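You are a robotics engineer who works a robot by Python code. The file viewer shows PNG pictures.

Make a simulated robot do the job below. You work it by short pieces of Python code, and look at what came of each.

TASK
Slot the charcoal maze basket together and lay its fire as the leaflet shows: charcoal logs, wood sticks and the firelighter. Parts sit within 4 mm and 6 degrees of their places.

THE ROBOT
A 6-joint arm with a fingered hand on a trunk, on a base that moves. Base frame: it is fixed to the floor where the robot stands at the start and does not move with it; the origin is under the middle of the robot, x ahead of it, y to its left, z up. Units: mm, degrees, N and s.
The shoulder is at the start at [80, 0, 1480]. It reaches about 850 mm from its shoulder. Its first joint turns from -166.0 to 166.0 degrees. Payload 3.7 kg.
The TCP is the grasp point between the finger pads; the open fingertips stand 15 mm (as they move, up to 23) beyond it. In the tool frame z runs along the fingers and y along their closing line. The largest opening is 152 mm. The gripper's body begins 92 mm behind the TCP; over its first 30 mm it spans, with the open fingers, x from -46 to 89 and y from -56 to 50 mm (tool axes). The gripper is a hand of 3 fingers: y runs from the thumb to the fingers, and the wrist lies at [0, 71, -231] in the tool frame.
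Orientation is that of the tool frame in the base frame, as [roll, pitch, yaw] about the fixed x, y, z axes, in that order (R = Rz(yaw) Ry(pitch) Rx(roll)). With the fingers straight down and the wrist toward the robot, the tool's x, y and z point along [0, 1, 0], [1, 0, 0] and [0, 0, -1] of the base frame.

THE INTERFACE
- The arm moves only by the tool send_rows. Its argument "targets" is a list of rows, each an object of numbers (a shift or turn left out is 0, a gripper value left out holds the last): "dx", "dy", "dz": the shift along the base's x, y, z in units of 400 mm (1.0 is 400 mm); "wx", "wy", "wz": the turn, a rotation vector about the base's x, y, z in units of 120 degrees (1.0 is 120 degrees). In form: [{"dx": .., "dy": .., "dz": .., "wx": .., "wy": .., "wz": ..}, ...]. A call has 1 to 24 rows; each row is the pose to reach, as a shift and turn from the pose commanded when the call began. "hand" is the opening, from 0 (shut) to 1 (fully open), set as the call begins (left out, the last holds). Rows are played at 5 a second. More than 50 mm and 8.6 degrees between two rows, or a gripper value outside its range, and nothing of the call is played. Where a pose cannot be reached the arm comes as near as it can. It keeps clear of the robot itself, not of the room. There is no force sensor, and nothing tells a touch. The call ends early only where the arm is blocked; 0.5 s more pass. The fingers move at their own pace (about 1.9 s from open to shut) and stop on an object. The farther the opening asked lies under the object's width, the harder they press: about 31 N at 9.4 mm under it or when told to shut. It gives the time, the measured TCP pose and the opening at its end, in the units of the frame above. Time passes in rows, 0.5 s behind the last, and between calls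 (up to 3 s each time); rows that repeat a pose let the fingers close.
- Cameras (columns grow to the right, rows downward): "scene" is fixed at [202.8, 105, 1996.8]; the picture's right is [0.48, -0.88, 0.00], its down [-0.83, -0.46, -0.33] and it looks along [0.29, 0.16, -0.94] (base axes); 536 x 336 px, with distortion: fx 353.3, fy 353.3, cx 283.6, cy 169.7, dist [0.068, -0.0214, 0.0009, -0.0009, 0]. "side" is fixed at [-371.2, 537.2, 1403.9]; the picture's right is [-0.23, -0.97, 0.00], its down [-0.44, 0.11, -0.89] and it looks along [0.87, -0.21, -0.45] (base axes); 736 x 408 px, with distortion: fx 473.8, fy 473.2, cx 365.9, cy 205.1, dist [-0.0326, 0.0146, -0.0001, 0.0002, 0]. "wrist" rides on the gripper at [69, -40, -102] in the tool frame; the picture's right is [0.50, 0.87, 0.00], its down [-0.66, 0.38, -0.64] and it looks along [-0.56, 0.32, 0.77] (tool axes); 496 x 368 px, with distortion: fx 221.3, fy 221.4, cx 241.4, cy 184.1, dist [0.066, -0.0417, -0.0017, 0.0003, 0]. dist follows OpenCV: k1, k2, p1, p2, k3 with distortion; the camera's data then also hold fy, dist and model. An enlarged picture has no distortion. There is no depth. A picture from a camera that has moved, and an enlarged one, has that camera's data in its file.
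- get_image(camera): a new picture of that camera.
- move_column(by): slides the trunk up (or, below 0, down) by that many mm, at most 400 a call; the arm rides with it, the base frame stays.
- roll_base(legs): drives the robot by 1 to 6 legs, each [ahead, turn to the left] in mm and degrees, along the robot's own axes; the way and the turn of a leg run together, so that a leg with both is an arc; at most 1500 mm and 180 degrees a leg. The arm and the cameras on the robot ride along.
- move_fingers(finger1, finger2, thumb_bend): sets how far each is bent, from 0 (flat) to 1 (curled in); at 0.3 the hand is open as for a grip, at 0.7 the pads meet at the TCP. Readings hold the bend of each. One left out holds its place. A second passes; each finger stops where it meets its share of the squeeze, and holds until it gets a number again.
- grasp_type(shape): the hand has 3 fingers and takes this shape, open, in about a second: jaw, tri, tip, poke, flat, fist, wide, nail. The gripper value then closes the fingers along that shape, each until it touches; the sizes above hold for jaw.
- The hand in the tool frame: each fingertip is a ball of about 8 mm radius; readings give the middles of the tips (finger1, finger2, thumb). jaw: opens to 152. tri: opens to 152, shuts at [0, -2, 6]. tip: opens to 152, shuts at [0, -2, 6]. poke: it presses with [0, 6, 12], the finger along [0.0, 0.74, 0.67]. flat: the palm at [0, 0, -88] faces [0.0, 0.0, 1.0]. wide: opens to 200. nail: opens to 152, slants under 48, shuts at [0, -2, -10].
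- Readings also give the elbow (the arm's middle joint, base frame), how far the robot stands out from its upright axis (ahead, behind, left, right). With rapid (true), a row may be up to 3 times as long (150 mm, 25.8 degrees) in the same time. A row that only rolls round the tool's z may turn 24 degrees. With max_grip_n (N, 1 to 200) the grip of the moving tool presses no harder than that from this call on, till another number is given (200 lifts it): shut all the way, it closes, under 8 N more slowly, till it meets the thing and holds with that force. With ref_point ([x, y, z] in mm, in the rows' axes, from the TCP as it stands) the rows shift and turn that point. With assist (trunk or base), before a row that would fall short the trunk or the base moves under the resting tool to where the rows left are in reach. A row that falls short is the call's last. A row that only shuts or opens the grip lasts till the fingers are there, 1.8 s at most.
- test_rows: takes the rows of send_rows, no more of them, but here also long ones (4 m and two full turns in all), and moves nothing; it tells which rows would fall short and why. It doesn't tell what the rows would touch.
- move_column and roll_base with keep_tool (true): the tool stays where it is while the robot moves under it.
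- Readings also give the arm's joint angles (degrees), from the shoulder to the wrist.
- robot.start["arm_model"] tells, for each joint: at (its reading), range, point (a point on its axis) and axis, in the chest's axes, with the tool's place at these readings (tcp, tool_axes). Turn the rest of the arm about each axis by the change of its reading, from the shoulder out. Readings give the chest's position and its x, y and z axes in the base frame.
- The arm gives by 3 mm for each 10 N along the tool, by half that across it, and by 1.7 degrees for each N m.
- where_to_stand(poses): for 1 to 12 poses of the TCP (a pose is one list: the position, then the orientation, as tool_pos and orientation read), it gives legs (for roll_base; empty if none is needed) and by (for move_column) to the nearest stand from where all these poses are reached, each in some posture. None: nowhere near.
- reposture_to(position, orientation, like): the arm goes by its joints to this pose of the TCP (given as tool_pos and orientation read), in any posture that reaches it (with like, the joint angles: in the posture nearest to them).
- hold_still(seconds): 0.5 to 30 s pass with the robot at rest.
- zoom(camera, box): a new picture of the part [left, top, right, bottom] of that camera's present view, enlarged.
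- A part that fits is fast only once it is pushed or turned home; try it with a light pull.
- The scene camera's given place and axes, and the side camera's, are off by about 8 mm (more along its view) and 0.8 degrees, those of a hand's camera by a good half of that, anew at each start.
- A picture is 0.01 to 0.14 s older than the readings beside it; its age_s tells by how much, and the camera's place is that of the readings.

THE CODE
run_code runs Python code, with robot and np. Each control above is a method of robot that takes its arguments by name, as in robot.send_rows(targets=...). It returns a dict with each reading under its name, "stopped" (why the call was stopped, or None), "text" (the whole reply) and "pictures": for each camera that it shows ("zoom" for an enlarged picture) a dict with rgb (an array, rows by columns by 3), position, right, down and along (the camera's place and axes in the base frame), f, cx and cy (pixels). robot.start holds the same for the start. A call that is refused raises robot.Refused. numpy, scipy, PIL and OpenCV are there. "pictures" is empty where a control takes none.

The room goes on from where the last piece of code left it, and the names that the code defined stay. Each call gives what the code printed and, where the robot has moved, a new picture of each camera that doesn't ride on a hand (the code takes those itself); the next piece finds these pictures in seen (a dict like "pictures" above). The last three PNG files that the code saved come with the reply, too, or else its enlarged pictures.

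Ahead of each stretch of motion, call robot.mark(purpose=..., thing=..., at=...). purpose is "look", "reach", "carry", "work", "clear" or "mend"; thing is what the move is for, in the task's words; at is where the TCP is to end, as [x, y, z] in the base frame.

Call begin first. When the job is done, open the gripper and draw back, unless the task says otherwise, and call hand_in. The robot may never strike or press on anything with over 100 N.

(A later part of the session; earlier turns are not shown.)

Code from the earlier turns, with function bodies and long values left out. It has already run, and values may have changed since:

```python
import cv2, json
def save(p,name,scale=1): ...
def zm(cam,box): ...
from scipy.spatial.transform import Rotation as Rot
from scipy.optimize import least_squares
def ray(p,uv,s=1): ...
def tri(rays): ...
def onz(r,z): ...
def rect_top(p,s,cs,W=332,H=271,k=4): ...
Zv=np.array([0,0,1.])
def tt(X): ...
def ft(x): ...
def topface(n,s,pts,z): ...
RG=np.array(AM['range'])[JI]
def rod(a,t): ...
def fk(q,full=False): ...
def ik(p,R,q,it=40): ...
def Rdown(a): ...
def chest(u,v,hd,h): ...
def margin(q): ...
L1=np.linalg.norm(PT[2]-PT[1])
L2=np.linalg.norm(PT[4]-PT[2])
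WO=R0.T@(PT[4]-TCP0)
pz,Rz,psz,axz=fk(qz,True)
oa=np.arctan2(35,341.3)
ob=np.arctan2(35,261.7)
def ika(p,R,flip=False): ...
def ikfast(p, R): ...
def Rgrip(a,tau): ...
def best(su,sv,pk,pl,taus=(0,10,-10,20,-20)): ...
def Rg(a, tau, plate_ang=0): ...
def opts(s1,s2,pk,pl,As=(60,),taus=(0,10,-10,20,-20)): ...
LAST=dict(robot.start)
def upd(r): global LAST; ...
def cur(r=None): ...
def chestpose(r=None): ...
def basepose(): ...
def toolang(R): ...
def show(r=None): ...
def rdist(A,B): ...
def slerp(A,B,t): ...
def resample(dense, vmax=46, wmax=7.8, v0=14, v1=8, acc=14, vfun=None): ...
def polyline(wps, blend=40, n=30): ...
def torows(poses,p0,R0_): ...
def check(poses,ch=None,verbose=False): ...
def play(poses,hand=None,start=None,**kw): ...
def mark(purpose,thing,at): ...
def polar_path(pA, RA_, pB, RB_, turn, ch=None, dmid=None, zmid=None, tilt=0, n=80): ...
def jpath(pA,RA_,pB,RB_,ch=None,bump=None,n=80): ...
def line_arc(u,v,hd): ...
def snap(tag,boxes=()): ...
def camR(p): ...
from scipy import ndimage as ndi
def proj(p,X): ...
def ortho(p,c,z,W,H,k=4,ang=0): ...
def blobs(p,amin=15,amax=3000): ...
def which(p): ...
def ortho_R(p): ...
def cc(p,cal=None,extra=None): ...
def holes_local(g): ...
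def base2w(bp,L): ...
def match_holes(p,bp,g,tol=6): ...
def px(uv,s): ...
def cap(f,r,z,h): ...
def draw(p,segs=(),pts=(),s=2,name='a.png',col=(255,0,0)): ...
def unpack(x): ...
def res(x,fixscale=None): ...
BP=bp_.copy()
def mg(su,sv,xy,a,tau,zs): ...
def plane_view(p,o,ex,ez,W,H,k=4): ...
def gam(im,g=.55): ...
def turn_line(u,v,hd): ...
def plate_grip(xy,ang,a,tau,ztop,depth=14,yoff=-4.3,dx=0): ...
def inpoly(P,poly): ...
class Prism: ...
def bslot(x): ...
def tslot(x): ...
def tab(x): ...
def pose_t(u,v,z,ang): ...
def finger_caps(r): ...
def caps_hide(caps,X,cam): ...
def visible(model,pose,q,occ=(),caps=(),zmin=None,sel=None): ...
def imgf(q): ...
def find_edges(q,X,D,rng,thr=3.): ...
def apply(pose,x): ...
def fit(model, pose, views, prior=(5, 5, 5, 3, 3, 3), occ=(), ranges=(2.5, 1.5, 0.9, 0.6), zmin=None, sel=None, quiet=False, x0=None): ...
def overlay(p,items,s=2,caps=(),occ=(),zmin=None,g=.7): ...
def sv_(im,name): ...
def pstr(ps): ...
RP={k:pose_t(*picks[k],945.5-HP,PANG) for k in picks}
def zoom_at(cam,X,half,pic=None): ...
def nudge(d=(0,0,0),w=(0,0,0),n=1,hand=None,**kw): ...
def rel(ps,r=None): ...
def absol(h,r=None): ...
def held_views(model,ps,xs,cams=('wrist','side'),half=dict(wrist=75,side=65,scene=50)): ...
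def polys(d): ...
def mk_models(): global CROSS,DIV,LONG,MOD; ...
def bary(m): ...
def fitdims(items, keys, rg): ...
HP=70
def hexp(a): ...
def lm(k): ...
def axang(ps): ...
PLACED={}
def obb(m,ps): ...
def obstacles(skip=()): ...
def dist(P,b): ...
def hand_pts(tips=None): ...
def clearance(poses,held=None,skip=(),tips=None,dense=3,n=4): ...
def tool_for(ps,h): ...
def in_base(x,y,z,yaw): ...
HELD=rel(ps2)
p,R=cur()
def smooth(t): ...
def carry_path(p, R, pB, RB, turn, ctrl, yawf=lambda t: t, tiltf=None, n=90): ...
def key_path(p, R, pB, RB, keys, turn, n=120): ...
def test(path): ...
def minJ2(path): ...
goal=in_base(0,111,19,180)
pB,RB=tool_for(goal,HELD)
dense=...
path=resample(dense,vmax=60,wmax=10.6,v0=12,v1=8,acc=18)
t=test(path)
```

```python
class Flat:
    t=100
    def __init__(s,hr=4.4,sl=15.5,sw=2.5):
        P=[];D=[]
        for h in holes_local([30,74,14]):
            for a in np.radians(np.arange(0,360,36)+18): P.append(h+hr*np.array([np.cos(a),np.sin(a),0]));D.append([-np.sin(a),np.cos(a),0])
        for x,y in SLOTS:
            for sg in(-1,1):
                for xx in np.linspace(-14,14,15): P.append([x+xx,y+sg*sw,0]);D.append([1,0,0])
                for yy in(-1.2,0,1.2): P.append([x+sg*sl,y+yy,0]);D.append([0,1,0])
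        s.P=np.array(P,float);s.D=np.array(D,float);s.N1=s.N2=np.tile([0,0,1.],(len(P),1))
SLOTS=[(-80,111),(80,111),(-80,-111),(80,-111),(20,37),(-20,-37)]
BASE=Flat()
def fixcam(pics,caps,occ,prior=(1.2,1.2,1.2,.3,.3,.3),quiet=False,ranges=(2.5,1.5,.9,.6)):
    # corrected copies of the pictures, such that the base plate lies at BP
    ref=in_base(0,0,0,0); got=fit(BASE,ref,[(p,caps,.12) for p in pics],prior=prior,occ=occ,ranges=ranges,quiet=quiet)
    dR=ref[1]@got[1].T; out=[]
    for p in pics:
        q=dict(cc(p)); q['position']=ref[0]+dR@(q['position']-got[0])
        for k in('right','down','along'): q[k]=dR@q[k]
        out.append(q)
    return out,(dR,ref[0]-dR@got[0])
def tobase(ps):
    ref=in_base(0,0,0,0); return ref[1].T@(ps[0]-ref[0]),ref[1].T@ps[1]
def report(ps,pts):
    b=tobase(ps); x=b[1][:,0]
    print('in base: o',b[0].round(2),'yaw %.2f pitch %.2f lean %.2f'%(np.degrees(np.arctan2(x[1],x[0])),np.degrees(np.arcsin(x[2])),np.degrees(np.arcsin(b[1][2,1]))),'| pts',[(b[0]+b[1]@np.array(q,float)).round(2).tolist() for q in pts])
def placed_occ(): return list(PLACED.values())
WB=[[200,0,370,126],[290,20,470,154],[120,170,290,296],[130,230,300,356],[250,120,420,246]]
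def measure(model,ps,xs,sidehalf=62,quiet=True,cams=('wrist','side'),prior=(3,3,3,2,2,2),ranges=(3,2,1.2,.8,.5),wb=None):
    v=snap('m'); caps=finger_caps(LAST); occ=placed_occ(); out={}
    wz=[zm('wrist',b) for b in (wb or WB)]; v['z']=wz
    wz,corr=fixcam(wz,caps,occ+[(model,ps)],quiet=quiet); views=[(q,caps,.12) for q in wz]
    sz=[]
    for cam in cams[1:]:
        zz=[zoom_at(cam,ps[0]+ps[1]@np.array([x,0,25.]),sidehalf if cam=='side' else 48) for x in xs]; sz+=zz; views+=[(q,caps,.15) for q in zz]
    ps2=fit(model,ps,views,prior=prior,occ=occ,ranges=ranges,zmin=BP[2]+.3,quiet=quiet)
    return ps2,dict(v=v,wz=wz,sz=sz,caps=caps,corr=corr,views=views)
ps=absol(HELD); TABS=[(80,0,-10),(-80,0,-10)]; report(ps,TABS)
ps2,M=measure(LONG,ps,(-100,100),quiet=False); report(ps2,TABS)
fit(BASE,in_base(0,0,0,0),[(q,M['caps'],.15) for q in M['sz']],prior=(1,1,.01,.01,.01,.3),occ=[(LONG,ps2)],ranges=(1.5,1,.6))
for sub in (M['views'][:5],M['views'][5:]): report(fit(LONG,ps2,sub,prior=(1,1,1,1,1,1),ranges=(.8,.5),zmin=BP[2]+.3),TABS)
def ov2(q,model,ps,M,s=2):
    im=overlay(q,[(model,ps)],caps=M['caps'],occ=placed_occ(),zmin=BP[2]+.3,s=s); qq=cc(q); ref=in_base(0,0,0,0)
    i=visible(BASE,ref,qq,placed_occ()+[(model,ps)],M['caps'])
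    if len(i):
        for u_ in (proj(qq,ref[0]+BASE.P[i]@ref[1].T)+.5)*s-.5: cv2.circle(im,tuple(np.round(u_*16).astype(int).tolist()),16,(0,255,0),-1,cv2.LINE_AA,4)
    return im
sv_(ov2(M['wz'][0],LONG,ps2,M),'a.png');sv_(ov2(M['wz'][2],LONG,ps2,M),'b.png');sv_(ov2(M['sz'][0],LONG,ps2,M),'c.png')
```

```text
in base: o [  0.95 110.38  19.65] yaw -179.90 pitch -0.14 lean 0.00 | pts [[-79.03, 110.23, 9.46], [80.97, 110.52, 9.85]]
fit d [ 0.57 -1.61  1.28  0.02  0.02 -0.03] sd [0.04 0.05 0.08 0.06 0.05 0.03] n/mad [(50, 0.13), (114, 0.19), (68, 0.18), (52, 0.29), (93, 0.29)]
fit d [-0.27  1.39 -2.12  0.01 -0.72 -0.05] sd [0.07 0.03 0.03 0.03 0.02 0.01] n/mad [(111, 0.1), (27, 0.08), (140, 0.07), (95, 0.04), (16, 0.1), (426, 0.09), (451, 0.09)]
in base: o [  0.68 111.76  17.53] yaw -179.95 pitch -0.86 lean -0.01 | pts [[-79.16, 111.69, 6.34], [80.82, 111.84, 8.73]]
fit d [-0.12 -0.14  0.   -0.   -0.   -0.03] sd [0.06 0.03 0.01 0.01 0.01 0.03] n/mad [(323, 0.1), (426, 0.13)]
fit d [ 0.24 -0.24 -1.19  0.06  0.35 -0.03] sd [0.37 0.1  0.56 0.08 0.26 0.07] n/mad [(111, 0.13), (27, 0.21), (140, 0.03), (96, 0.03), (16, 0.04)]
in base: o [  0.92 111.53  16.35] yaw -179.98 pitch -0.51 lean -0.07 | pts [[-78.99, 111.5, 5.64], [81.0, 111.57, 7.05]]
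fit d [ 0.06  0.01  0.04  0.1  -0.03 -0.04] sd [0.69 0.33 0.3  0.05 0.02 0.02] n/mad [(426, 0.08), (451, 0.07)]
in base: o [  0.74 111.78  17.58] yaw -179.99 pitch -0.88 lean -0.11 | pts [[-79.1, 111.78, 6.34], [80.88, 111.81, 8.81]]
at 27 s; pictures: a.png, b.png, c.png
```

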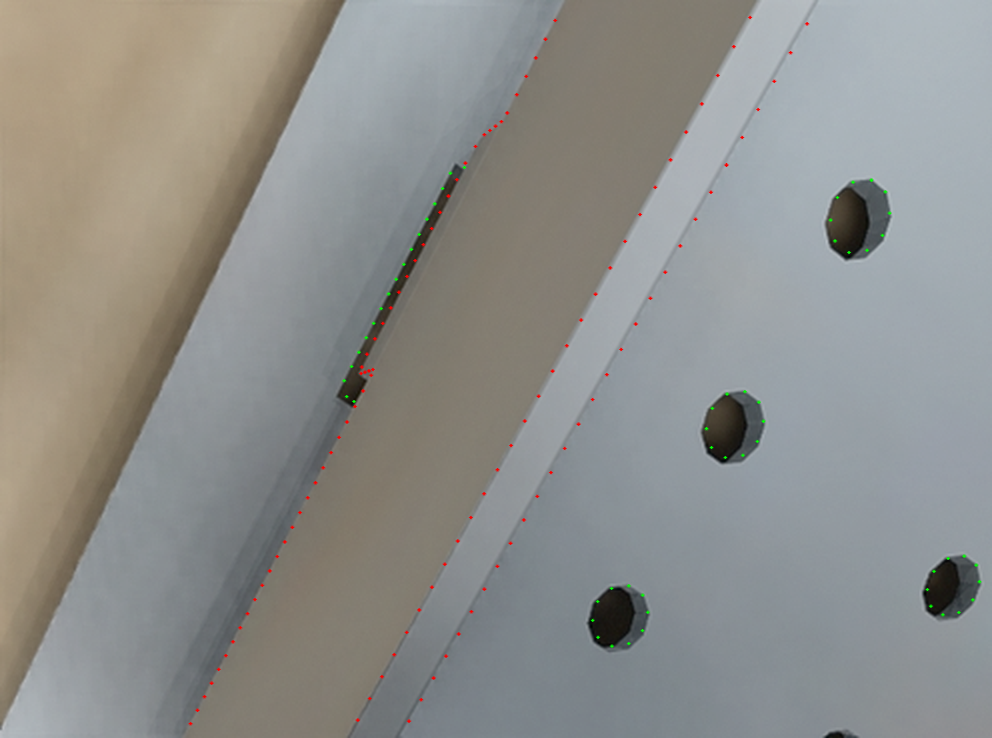

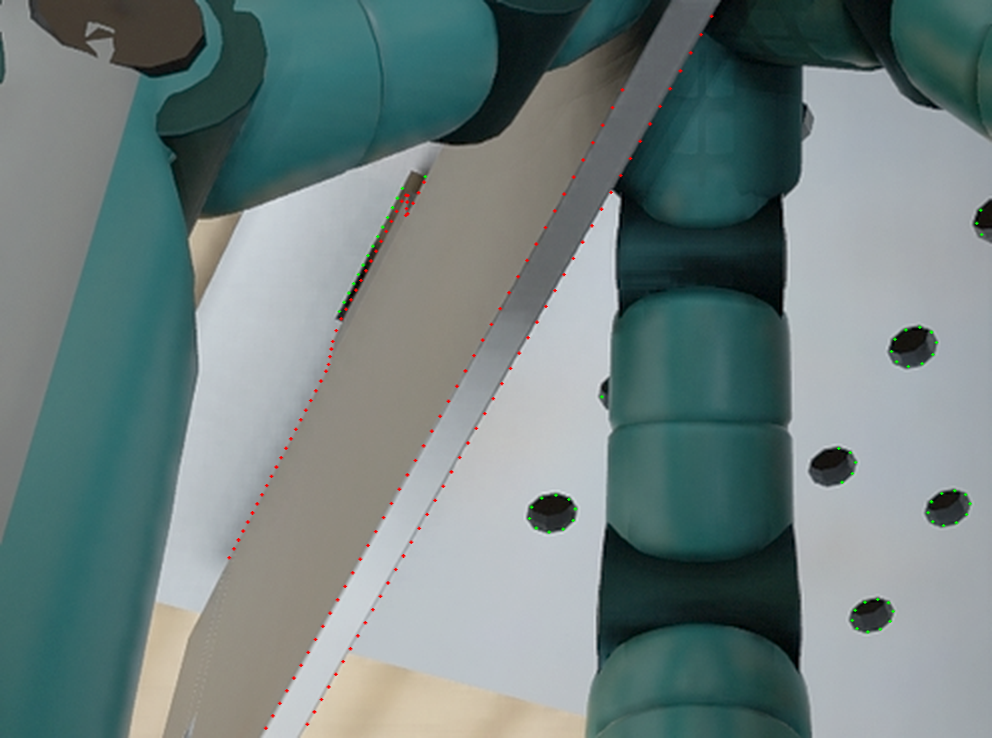

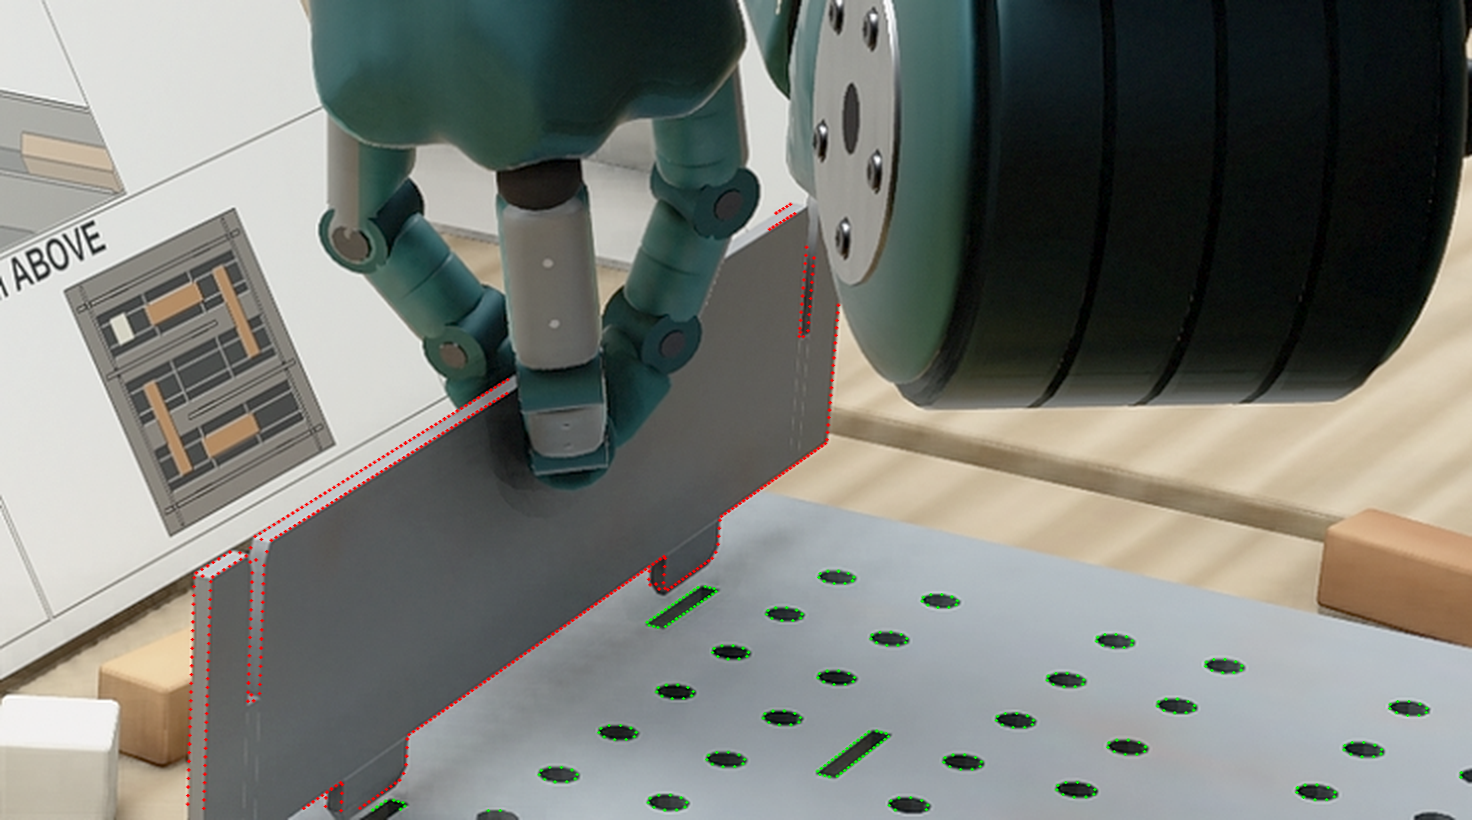

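```python
def move_part(ps_now,ps_goal,n=2,hand=None,**kw):
    # shift the commanded pose by the rigid motion that takes the part from ps_now to ps_goal
    p,R=cur(); dR=ps_goal[1]@ps_now[1].T; pB=ps_goal[0]+dR@(p-ps_now[0]); RB=dR@R
    poses=[(p+(pB-p)*k/n,slerp(R,RB,k/n)) for k in range(1,n+1)]
    r=play(poses,hand=hand,**kw); p2,R2=cur()
    print('  asked',tt(pB-p).round(2),tt(np.degrees(Rot.from_matrix(dR).as_rotvec())).round(2),'got',tt(p2-p).round(2),tt(np.degrees(Rot.from_matrix(R2@R.T).as_rotvec())).round(2))
    return r
goal=in_base(0,111,12.2,180)
move_part(ps2,goal,2)
ps2,M=measure(LONG,goal,(-100,100),quiet=False,ranges=(1.5,1,.7,.5)); report(ps2,TABS)
for sub in (M['views'][:5],M['views'][5:]): report(fit(LONG,ps2,sub,prior=(.5,.5,.3,1,.2,1),ranges=(.8,.5),zmin=BP[2]+.3,quiet=True),TABS)
sv_(ov2(M['wz'][0],LONG,ps2,M),'a.png');sv_(ov2(M['wz'][2],LONG,ps2,M),'b.png')
```

```text
asked [ 0.24 -0.75 -5.32] [-0.01  0.86 -0.05] got [-0.07  0.07 -5.5 ] [-0.19  0.5  -0.06]
fit d [ 0.37 -1.02  0.05  0.08  0.07 -0.04] sd [0.04 0.06 0.08 0.07 0.05 0.03] n/mad [(32, 0.18), (116, 0.19), (68, 0.2), (51, 0.38), (94, 0.23)]
fit d [ 0.11 -0.46  0.64  0.05 -0.25  0.03] sd [0.07 0.03 0.03 0.03 0.02 0.01] n/mad [(111, 0.12), (26, 0.12), (153, 0.09), (112, 0.07), (13, 0.12), (433, 0.07), (436, 0.09)]
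in base: o [  0.11 110.54  12.84] yaw -179.97 pitch -0.25 lean -0.05 | pts [[-79.84, 110.5, 2.49], [80.15, 110.59, 3.19]]
in base: o [  0.08 110.5   12.65] yaw -179.92 pitch -0.18 lean -0.02 | pts [[-79.89, 110.39, 2.41], [80.11, 110.62, 2.9]]
in base: o [  0.18 110.55  12.88] yaw 179.99 pitch -0.28 lean -0.14 | pts [[-79.76, 110.6, 2.49], [80.23, 110.56, 3.27]]
at 27 s; pictures: scene, side, a.png, b.png
```

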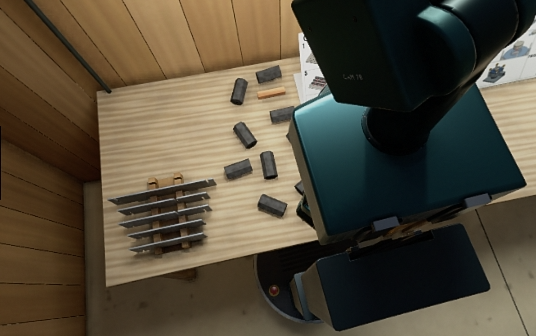

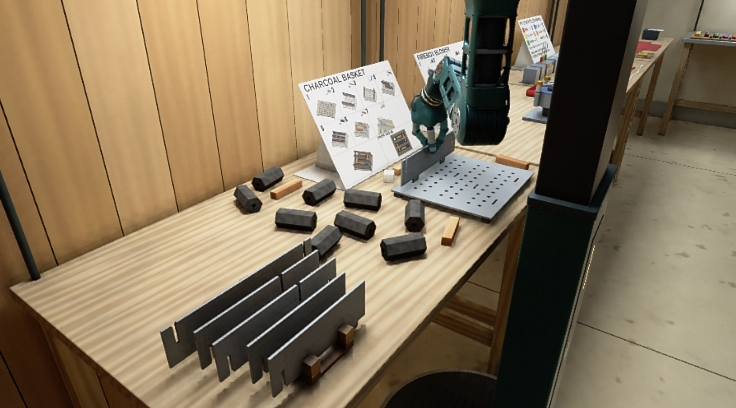

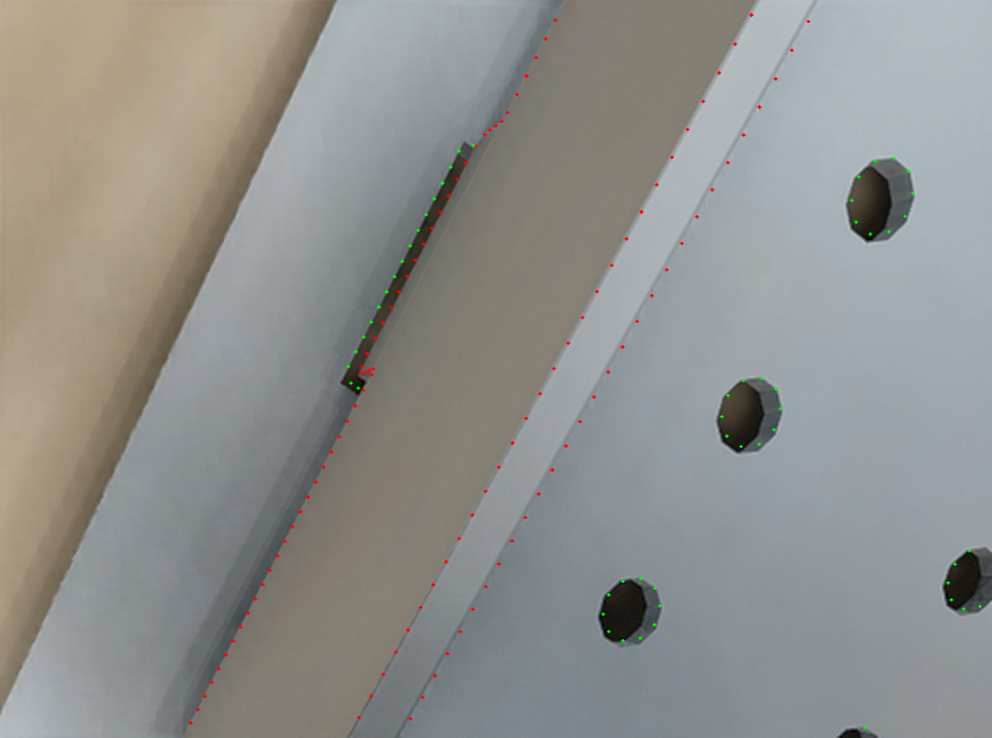

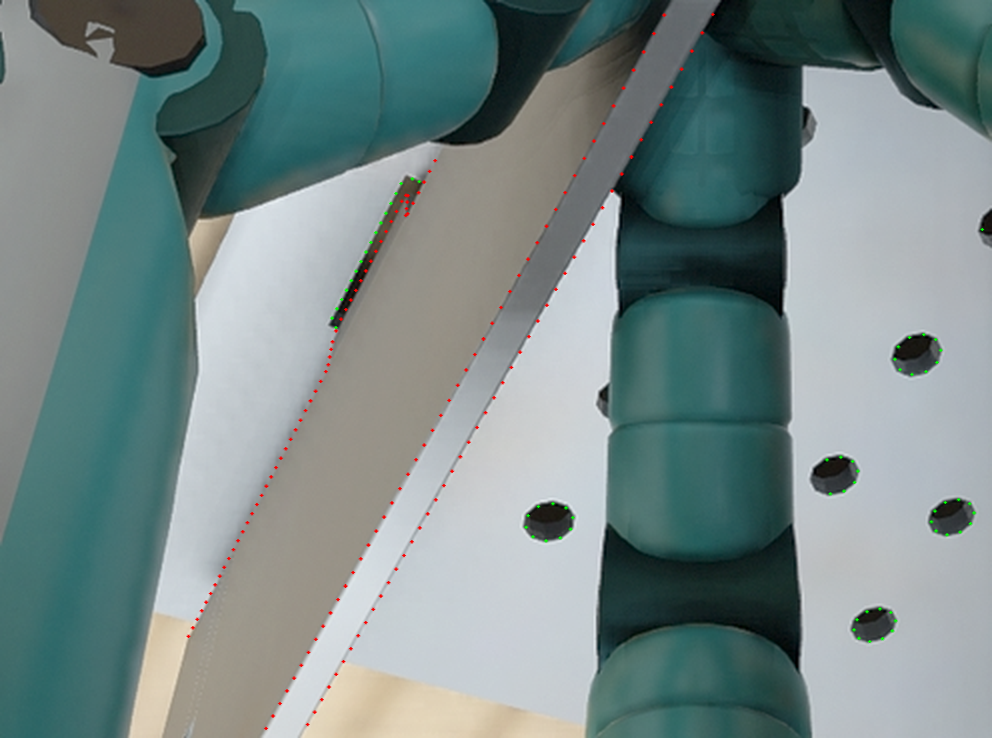

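```python
BASE=Flat(hr=4.8)
goal=in_base(0,110.95,7,180); 
p,R=cur(); dR=goal[1]@ps2[1].T; pB=goal[0]+dR@(p-ps2[0]); RB=dR@R
mid=pB+Zv*4.5
r=play([(mid,RB),(pB+Zv*2.5,RB),(pB,RB)]); show()
ps2,M=measure(LONG,goal,(-100,100),quiet=False,ranges=(2.5,1.5,1,.7,.5)); report(ps2,TABS)
sv_(ov2(M['wz'][0],LONG,ps2,M),'a.png');sv_(ov2(M['sz'][0],LONG,ps2,M),'b.png')
```

```text
t 28.5 tcp [465.5 628.7 948.9] a -0.15 lean [17.8, 0.45] w 5.0 q [54.2, -10.3, 0.0, 114.4, 23.9, -67.1, 118.7] base [208.2 332.5  91.5] h 1480.5
   tips [[5.0, 3.1, 4.2], [-5.1, 2.9, 4.3], [-0.5, -10.3, 6.2]] bend [0.71, 0.71, 0.68]
fit d [-0.28 -2.45 -0.15 -0.04 -0.1   0.05] sd [0.03 0.04 0.05 0.05 0.04 0.02] n/mad [(44, 0.08), (132, 0.03), (55, 0.05), (53, 0.05), (84, 0.03)]
fit d [-1.05  0.57  1.25  0.15 -0.02 -0.03] sd [0.07 0.04 0.03 0.03 0.02 0.01] n/mad [(97, 0.11), (28, 0.2), (127, 0.16), (96, 0.17), (18, 0.12), (410, 0.06), (419, 0.05)]
in base: o [ -1.05 111.52   8.25] yaw 179.97 pitch -0.02 lean -0.15 | pts [[-81.05, 111.59, -1.77], [78.95, 111.51, -1.72]]
at 28 s; pictures: scene, side, a.png, b.png
```

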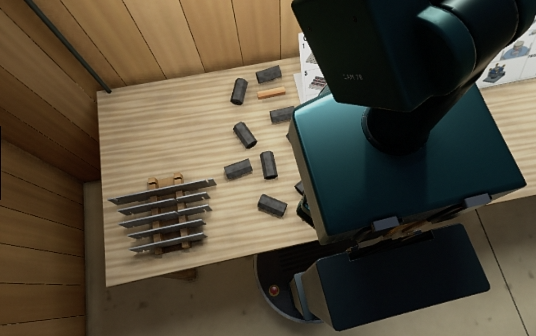

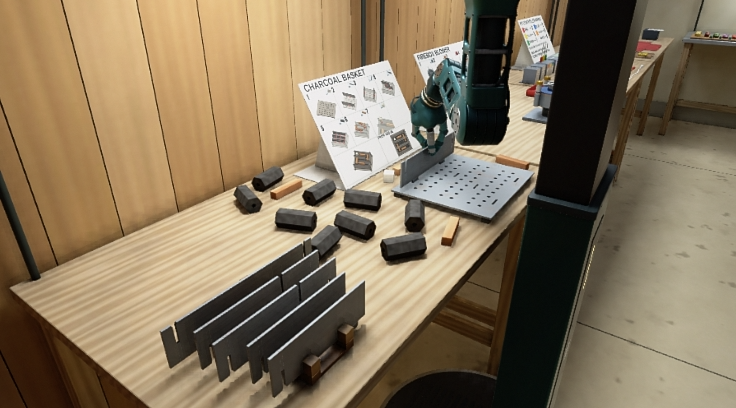

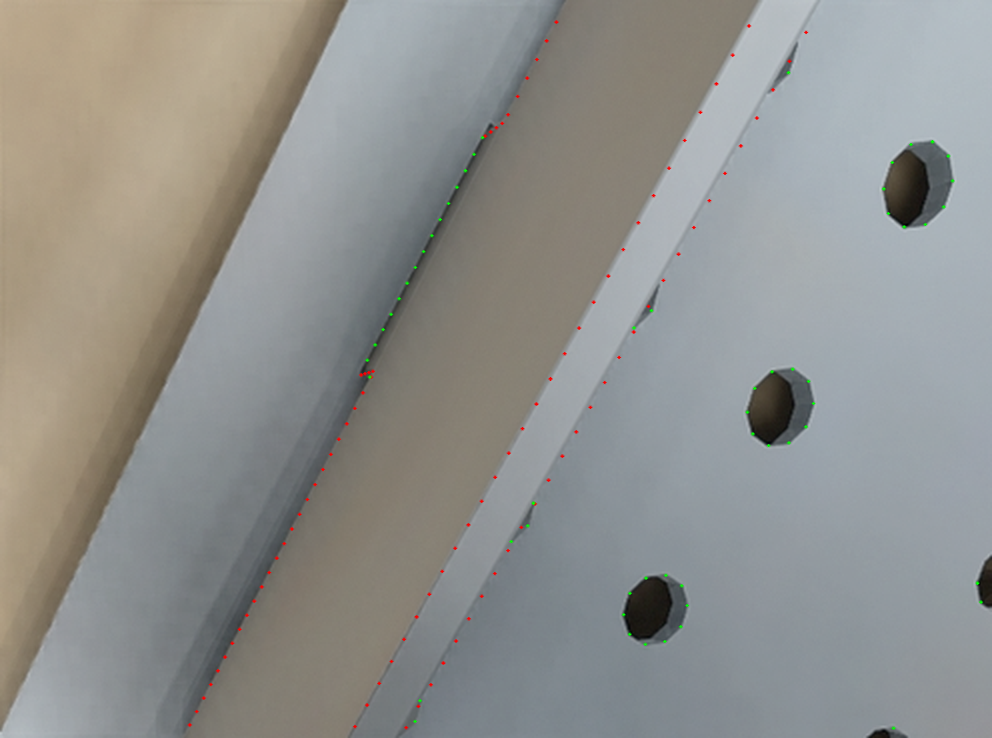

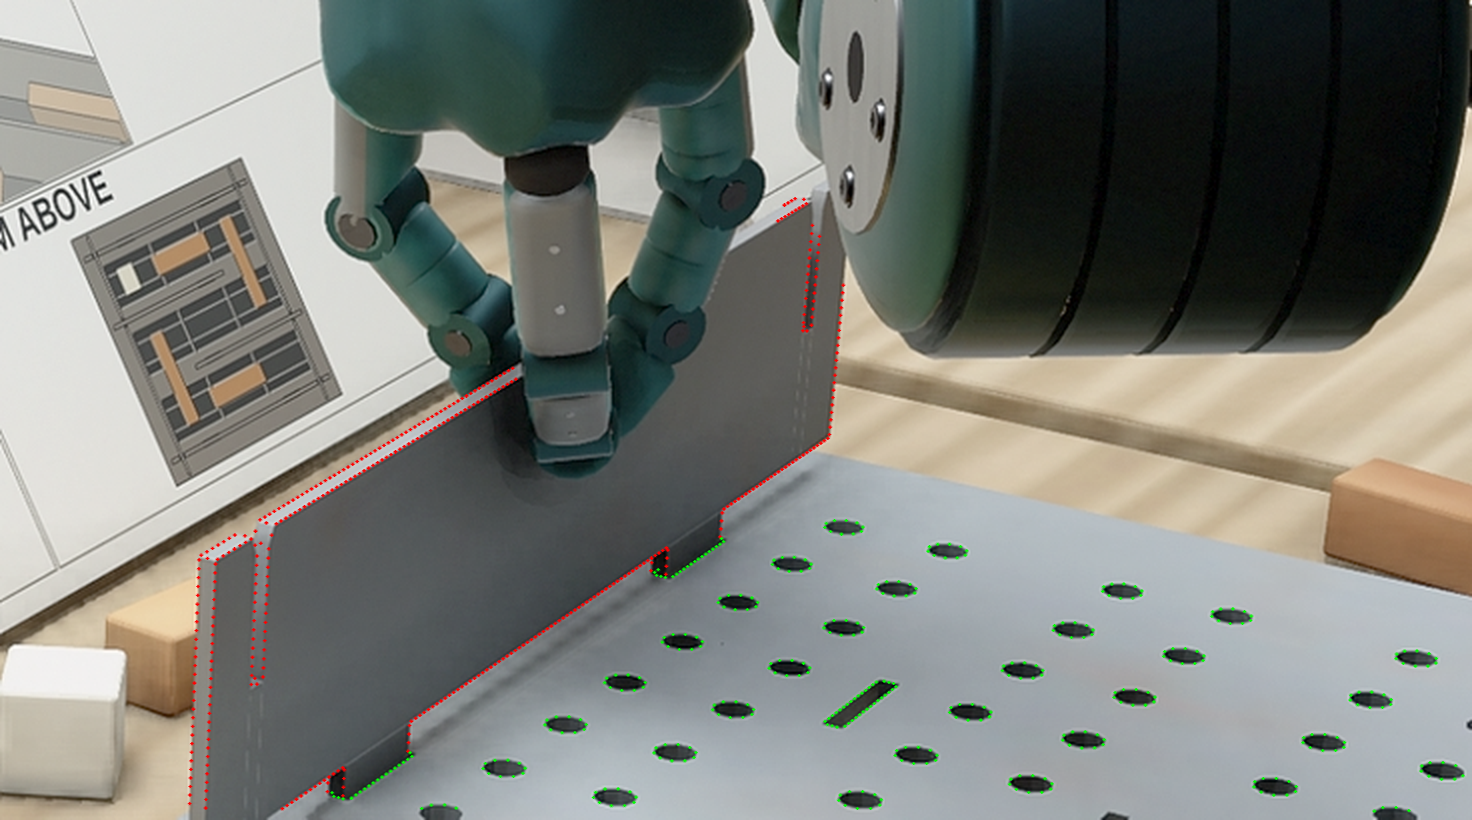

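```python
def measure(model,ps,xs,sidehalf=62,quiet=True,cams=('wrist','side'),prior=(3,3,3,2,2,2),ranges=(3,2,1.2,.8,.5),wb=None):
    v=snap('m'); caps=finger_caps(LAST); occ=placed_occ()
    wz=[zm('wrist',b) for b in (wb or WB)]; v['z']=wz
    wz,corr=fixcam(wz,caps,occ+[(model,ps)],quiet=quiet); views=[(q,caps,.12) for q in wz]; sz=[]
    for cam in cams[1:]:
        zz=[zoom_at(cam,ps[0]+ps[1]@np.array([x,0,25.]),sidehalf if cam=='side' else 48) for x in xs]
        zz,_=fixcam(zz,caps,occ+[(model,ps)],prior=(.3,.3,.1,.01,.01,.05),ranges=(1,.6),quiet=quiet); sz+=zz; views+=[(q,caps,.15) for q in zz]
    ps2=fit(model,ps,views,prior=prior,occ=occ,ranges=ranges,zmin=BP[2]+.3,quiet=quiet)
    return ps2,dict(v=v,wz=wz,sz=sz,caps=caps,corr=corr,views=views)
ps2,M=measure(LONG,ps2,(-100,100),quiet=False,ranges=(1,.7,.5)); report(ps2,TABS)
b=tobase(ps2)[0]
nudge((-b[0]*.7,(111-b[1])*.5,-b[2]-.8),n=3); show()
ps2,M=measure(LONG,in_base(0,111,0,180),(-100,100),quiet=False,ranges=(2.5,1.5,1,.7,.5)); report(ps2,TABS)
sv_(ov2(M['sz'][0],LONG,ps2,M),'b.png')
```

```text
fit d [-0.28 -2.45 -0.15 -0.03 -0.1   0.05] sd [0.03 0.04 0.05 0.05 0.04 0.02] n/mad [(44, 0.08), (132, 0.03), (55, 0.04), (53, 0.06), (85, 0.03)]
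fit d [-0.01 -0.11 -0.03 -0.    0.   -0.02] sd [0.16 0.07 0.07 0.01 0.01 0.02] n/mad [(373, 0.07), (391, 0.08)]
fit d [-0.33  0.    0.08  0.    0.02  0.04] sd [0.07 0.04 0.03 0.03 0.02 0.01] n/mad [(94, 0.09), (26, 0.15), (127, 0.11), (95, 0.11), (17, 0.13), (414, 0.07), (420, 0.08)]
in base: o [ -1.39 111.53   8.33] yaw -179.99 pitch 0.00 lean -0.15 | pts [[-81.39, 111.54, -1.66], [78.61, 111.57, -1.67]]
t 29.2 tcp [466. 629. 941.] a -0.25 lean [17.9, 0.62] w 5.0 q [54.4, -10.4, 0.0, 112.7, 24.4, -65.4, 117.6] base [208.2 332.5  91.5] h 1480.6
   tips [[5.0, 3.1, 4.2], [-5.1, 2.9, 4.3], [-0.5, -10.3, 6.2]] bend [0.71, 0.71, 0.68]
fit d [-0.11 -1.56 -0.64  0.09 -0.04  0.02] sd [0.03 0.04 0.05 0.04 0.04 0.02] n/mad [(44, 0.08), (131, 0.03), (59, 0.04), (56, 0.04), (81, 0.03)]
fit d [ 0.12 -0.14 -0.04 -0.    0.01 -0.03] sd [0.16 0.07 0.07 0.01 0.01 0.02] n/mad [(425, 0.09), (387, 0.09)]
fit d [-0.57  0.28  0.56  0.16  0.04 -0.  ] sd [0.07 0.04 0.03 0.04 0.02 0.01] n/mad [(87, 0.11), (27, 0.16), (124, 0.13), (102, 0.14), (17, 0.12), (406, 0.07), (395, 0.08)]
in base: o [ -0.57 111.28   0.56] yaw 180.00 pitch 0.04 lean -0.16 | pts [[-80.58, 111.31, -9.38], [79.42, 111.31, -9.49]]
at 29 s; pictures: scene, side, b.png
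```

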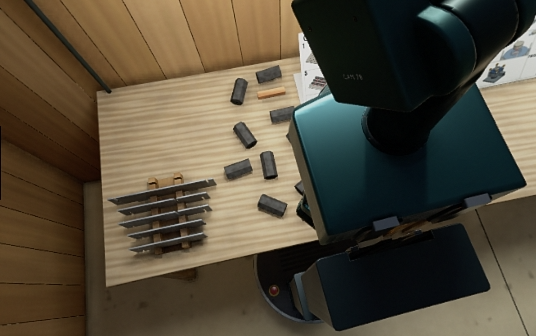

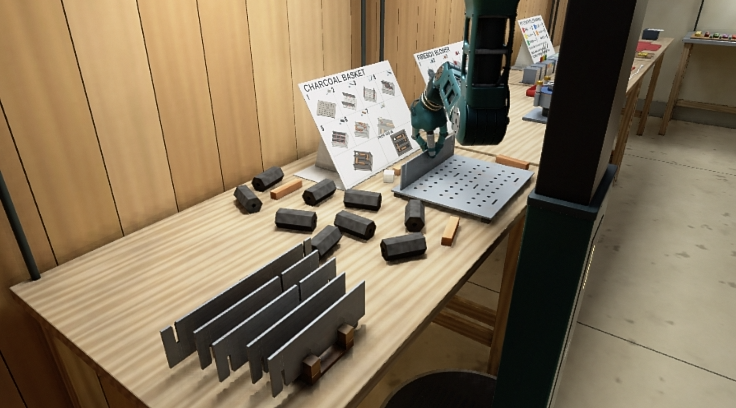

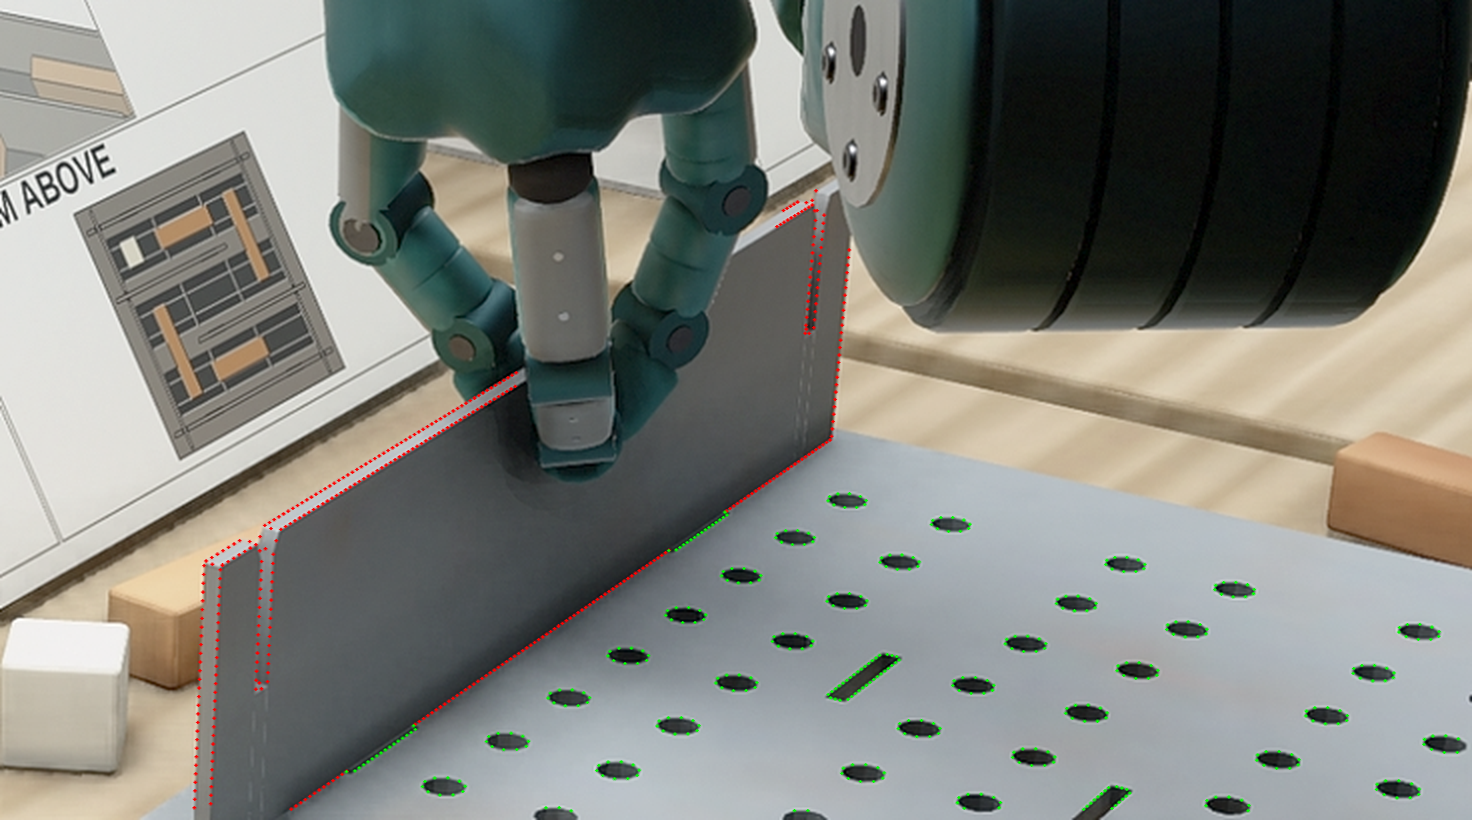

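```python
mark('clear','long wall 1',cur()[0]+Zv*50)
nudge(hand=30/152); show()
ps2,M=measure(LONG,in_base(0,111,0,180),(-100,100),quiet=False,ranges=(2.5,1.5,1,.7,.5),prior=(3,3,3,5,2,2)); report(ps2,TABS)
sv_(ov2(M['sz'][0],LONG,ps2,M),'b.png')
```

```text
t 30.7 tcp [465.  628.8 939. ] a -0.25 lean [17.9, 0.62] w 30.4 q [54.4, -10.3, 0.0, 112.1, 24.5, -65.0, 117.4] base [208.5 333.   91.5] h 1480.0
   tips [[20.5, 11.8, 5.6], [-20.5, 12.2, 7.0], [0.1, -22.9, 6.8]] bend [0.62, 0.62, 0.62]
fit d [-0.04 -2.3  -0.54  0.05 -0.02 -0.08] sd [0.03 0.04 0.05 0.05 0.04 0.02] n/mad [(41, 0.08), (120, 0.04), (59, 0.03), (54, 0.04), (82, 0.03)]
fit d [ 0.11 -0.14 -0.04 -0.    0.01 -0.03] sd [0.16 0.07 0.07 0.01 0.01 0.02] n/mad [(423, 0.09), (386, 0.09)]
fit d [-0.19  0.09  0.03  0.32 -0.06  0.04] sd [0.11 0.09 0.04 0.08 0.02 0.01] n/mad [(56, 0.12), (27, 0.13), (99, 0.08), (89, 0.1), (18, 0.11), (307, 0.07), (296, 0.05)]
in base: o [ -0.19 111.09   0.03] yaw -179.96 pitch -0.06 lean -0.32 | pts [[-80.18, 111.08, -10.05], [79.82, 111.2, -9.89]]
at 31 s; pictures: scene, side, b.png
```

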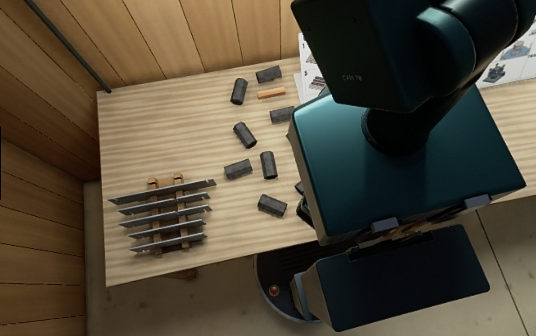

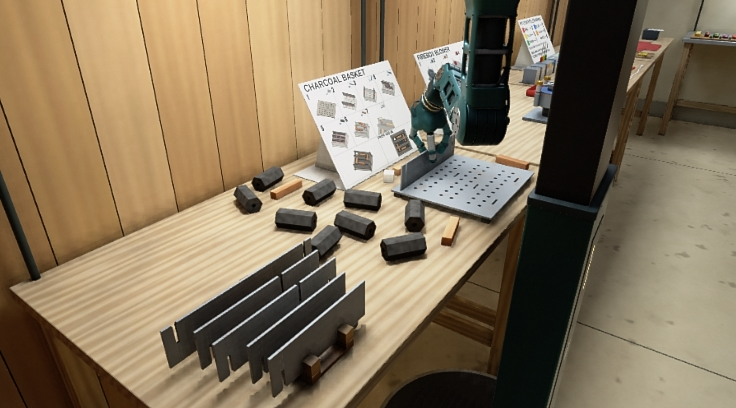

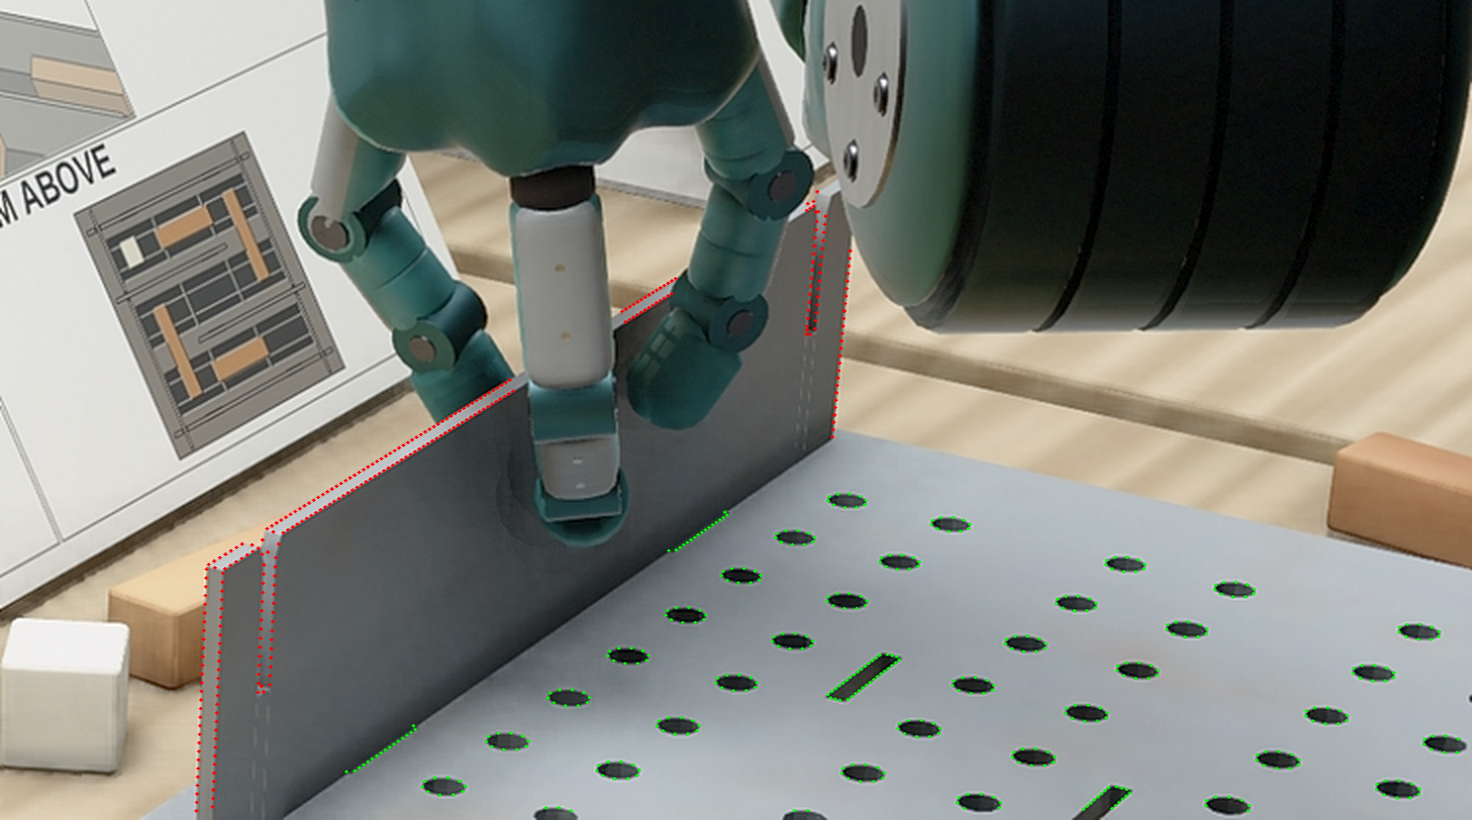

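```python
PLACED['back']=(LONG,in_base(0,111,0,180))
def ikvec(P,R,ch=None):
    c,Rc=ch or chestpose(); P=(P-c)@Rc; R=Rc.T@R
    w=P+R@WO-np.array([80,.2,.1]); r=np.hypot(w[:,0],w[:,1]); D=np.linalg.norm(w,axis=1)
    el=np.arccos(np.clip((D*D-L1*L1-L2*L2)/(2*L1*L2),-1,.9995)); q1=-np.arctan2(w[:,1],w[:,0])
    q2=np.arctan2(r,-w[:,2])-np.arctan2(L2*np.sin(el),L1+L2*np.cos(el))-oa; q3=el+oa+ob
    Rf=(Rot.from_rotvec(np.outer(q1,-Zv))*Rot.from_rotvec(np.outer(q2+q3,[0,-1.,0]))).as_matrix(); M=Rf.transpose(0,2,1)@R@Rz.T
    q=np.degrees(np.c_[q1,q2,q3,-np.arctan2(M[:,1,2],M[:,0,2]),-np.arccos(np.clip(M[:,2,2],-1,1)),-np.unwrap(np.arctan2(M[:,2,1],-M[:,2,0]))])
    return q,D
def plan(A,B,held=None,skip=(),clr=25,tips=None,tiltw=4,N=22,K=3,jm=6,ch=None,ob=None):
    ob=ob or obstacles(skip); keys=list(ob); C=np.array([ob[k][0] for k in keys]);RB_=np.array([ob[k][1] for k in keys]);Hf=np.array([ob[k][2] for k in keys])
    Pt,Rr=hand_pts(tips); Pt=Pt[np.r_[np.arange(0,54,3),17,35,53,54,55,56,57]];Rr=Rr[np.r_[np.arange(0,54,3),17,35,53,54,55,56,57]]
    if held:
        m,h=held; lo=np.array([m.poly[:,0].min(),-m.t/2,m.poly[:,1].min()]);hi=np.array([m.poly[:,0].max(),m.t/2,m.poly[:,1].max()])
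        g=[np.linspace(lo[i],hi[i],max(2,int((hi[i]-lo[i])/24)+1)) if hi[i]-lo[i]>6 else [0] for i in range(3)]; g[2]=[lo[2],hi[2]]
        Q=np.array(np.meshgrid(*g)).reshape(3,-1).T; Pt=np.r_[Pt,h[0]+Q@h[1].T];Rr=np.r_[Rr,np.zeros(len(Q))]
    qa,_=ikvec(A[0][None],A[1][None],ch);qb,_=ikvec(B[0][None],B[1][None],ch); est=-(qb[0,0]-qa[0,0])-(qb[0,5]-qa[0,5])
    Rd=B[1]@A[1].T; turn=np.degrees(np.arctan2(Rd[1,0]-Rd[0,1],Rd[0,0]+Rd[1,1])); turn+=360*np.round((est-turn)/360)
    resid=Rot.from_matrix(B[1]@(rod(Zv,np.radians(turn))@A[1]).T).as_rotvec()
    def gen(x,t):
        S=np.sin(np.pi*np.outer(t,np.arange(1,K+1)))@x.reshape(K,6)
        P=A[0]+np.outer(t,B[0]-A[0])+S[:,:3]; tl=np.c_[np.radians(S[:,4:6]/5),np.zeros(len(t))]
        R=(Rot.from_rotvec(np.outer(t,resid)+tl)*Rot.from_rotvec(np.outer(np.radians(turn*t+S[:,3]/5),Zv))).as_matrix()@A[1]
        return P,R,S
    def dists(P,R):
        W=P[:,None]+np.einsum('nij,pj->npi',R,Pt); d=np.abs(np.einsum('npbi,bij->npbj',W[:,:,None]-C[None,None],RB_,optimize=True))-Hf
        return (np.sqrt((np.maximum(d,0)**2).sum(3))+np.minimum(d.max(3),0)-Rr[None,:,None]).min(1)
    t=np.linspace(0,1,N); P,R,_=gen(np.zeros(6*K),t); d0=dists(P,R); Ls=np.linalg.norm(B[0]-A[0])+abs(turn)*2
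    keep=d0.min(0)<220; C,RB_,Hf=C[keep],RB_[keep],Hf[keep]; d0=d0[:,keep]
    need=np.minimum(clr,np.minimum(d0[0]+np.outer(t,np.ones(keep.sum()))*Ls*.12,d0[-1]+np.outer(1-t,np.ones(keep.sum()))*Ls*.12))
    lo=RG[:,0]+jm;hi=RG[:,1]-jm;lo[1]=-18;hi[2]=143
    lo=np.minimum(lo,np.minimum(qa[0],qb[0]));hi=np.maximum(hi,np.maximum(qa[0],qb[0]))
    def rs(x):
        P,R,S=gen(x,t); q,D=ikvec(P,R,ch); dq=np.diff(q,axis=0)
        return np.r_[np.diff(P,axis=0).ravel()*.12,np.diff(turn*t+S[:,3]/5)*.5,np.diff(S[:,4:6]/5,axis=0).ravel()*.5,(S[:,4:6]/5).ravel()*.04*tiltw,dq.ravel()*.15,
          (np.maximum(lo-q,0)+np.maximum(q-hi,0)).ravel()*6,np.maximum(D-598,0)*3,np.maximum(need-dists(P,R),0).ravel()*1.5]
    x=np.zeros((K,6)); c,Rc=ch or chestpose(); e=(A[0]+B[0])/2-(c+Rc@np.array([80,0,0.]));e[2]=0; dd=np.linalg.norm(e); e=e/dd if e@Rc[:,0]>20 else Rc[:,0]
    x[0,:3]=e*max(0,330-dd)+Zv*min(40,Ls*.1)
    if qa[0,5]*qb[0,5]<0: x[0,:3]=e*max(0,480-dd)+Zv*10; x[0,4:6]=np.cross(e,Zv)[:2]*20*5
    s=least_squares(rs,x.ravel(),x_scale=20,diff_step=None,max_nfev=40,ftol=1e-3)
    P,R,S=gen(s.x,np.linspace(0,1,90)); return list(zip(P,R))
def join(parts,sm=4):
    # concatenate dense paths and round the corners
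    d=[x for p in parts for x in p]; P=np.array([x[0] for x in d]); Rs=Rot.from_matrix(np.array([x[1] for x in d]))
    dl=np.linalg.norm(np.diff(P,axis=0),axis=1)+np.degrees((Rs[1:]*Rs[:-1].inv()).magnitude())*2+1e-6; s=np.r_[0,np.cumsum(dl)]
    ss=np.linspace(0,s[-1],max(20,int(s[-1]/3))); Q=Rs.as_quat()
    for i in range(1,len(Q)):
        if Q[i]@Q[i-1]<0: Q[i]*=-1
    X=np.c_[P,Q]; X=np.array([np.interp(ss,s,X[:,j]) for j in range(7)]).T; n=min(len(X)-1,4*sm)
    Xp=np.r_[2*X[0]-X[n:0:-1],X,2*X[-1]-X[-2:-n-2:-1]]; X=ndi.gaussian_filter1d(Xp,sm,axis=0,truncate=n/sm)[n:-n]
    return list(zip(X[:,:3],Rot.from_quat(X[:,3:]).as_matrix()))
def seg(A,B): return polyline([A,B],n=10)
def up(ps,h): return ps[0]+Zv*h,ps[1]
def route(B,up0=30,up1=30,held=None,skip=(),vmax=60,wmax=12,slow0=None,slow1=14,A=None,sm=3,v1=5,**kw):
    A=A or cur(); A1=up(A,up0);B1=up(B,up1)
    dense=join([seg(A,A1),plan(A1,B1,held,skip,**kw),seg(B1,B)],sm)
    def vf(X):
        v=vmax
        if slow1: v=min(v,slow1+max(0,np.linalg.norm(X-B[0])-up1*.7)*1.2)
        if slow0: v=min(v,slow0+max(0,np.linalg.norm(X-A[0])-up0*.7)*1.2)
        return v
    path=resample(dense,vmax=vmax,wmax=wmax,v0=10,v1=v1,acc=18,vfun=vf)
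    return path
def audit(path,held=None,skip=(),tips=None,n=5):
    c,Rc=chestpose(); t=test(path)
    print(len(path),'rows; margin/jump',[float(x) for x in check(path)],'J2min',minJ2(path),'max lean',round(max(np.degrees(np.arccos(-R[2,2])) for p,R in path)),'|',t); print('   ',clearance(path,held,skip,tips,n=n))
    return 'every row' in t
def isrespecting(path):
    pp=[cur()]+list(path); return all(np.linalg.norm(a[0]-b[0])<49.5 and rdist(a[1],b[1])<8.5 for a,b in zip(pp,pp[1:]))
def run(path,hand=None,**kw):
    if not isrespecting(path): kw['rapid']=True
    return play(path,hand=hand,**kw)
def rack_grip(k,a,tau,depth=14,yoff=-3.3,dx=0):
    ps=RP[k]; c=tt(ps[0]); x=tt(ps[1][:,0]); ang=np.degrees(np.arctan2(x[1],x[0]))
    return plate_grip((c[0],c[1]-.4),ang,a,tau,c[2]+HP-.5,depth,yoff,dx)
import time; t0=time.time()
G2=rack_grip('p2',180,20); path=route(G2,up0=35,up1=35,vmax=75,wmax=15); print(time.time()-t0)
audit(path); check(path,verbose=True)
```

```text
0.26221609115600586
18 rows; margin/jump [10.7, 11.1] J2min -18.0 max lean 20 | every row is in reach
    [(-2.6, 'hand', 'p3', 17), (4.0, 'hand', 'p2', 17), (5.7, 'hand', 'back', 1), (29.1, 'hand', 'p4', 17), (41.5, 'hand', 'base', 0)]
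[465. 629. 957.] 0 31.1 [ 54.11 -10.27 115.93  23.58 -68.29 119.49]
[447. 633. 980.] 4 25.0 [ 52.02 -11.26 121.96  23.84 -73.82 119.8 ]
[402. 643. 993.] 14 19.2 [ 46.04 -14.33 127.77  25.42 -78.36 117.5 ]
[ 344.  656. 1008.] 28 13.7 [ 36.67 -16.89 133.27  27.07 -83.19 115.89]
[ 284.  668. 1016.] 42 10.9 [ 25.72 -17.99 136.14  29.07 -86.52 114.59]
[ 226.  679. 1016.] 56 11.0 [ 15.08 -17.83 135.99  31.71 -87.89 112.27]
[ 170.  686. 1011.] 69 13.4 [  5.13 -16.73 133.59  34.68 -88.08 108.45]
[ 114.  689. 1004.] 83 17.1 [ -4.44 -14.6  129.87  37.39 -88.28 103.79]
[ 59. 687. 998.] 98 21.6 [-13.79 -11.23 125.42  39.55 -89.48  99.12]
[  3. 681. 995.] 112 23.0 [-22.66  -6.54 120.27  41.35 -91.98  94.63]
[-52. 669. 994.] 126 19.6 [-30.67  -0.78 113.93  43.09 -95.38  89.76]
[-106.  655.  991.] 141 16.1 [-37.66   5.68 105.85  44.74 -98.9   83.61]
[-156.  637.  987.] 155 13.1 [ -43.74   12.58   95.59   45.8  -101.91   75.5 ]
[-197.  621.  980.] 167 11.3 [ -48.47   19.1    84.52   45.68 -103.73   66.63]
[-223.  610.  975.] 175 10.7 [ -51.33   23.83   75.9    44.9  -104.32   59.93]
[-235.  605.  963.] 179 12.2 [ -52.58   26.18   69.27   43.97 -102.75   55.07]
[-235.  605.  949.] 179 14.4 [ -52.62   26.45   65.93   43.52 -100.58   52.84]
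[-235.  605.  938.] 179 16.4 [-52.62  26.74  62.93  43.2  -98.61  50.95]
at 31 s; pictures: scene, side
```

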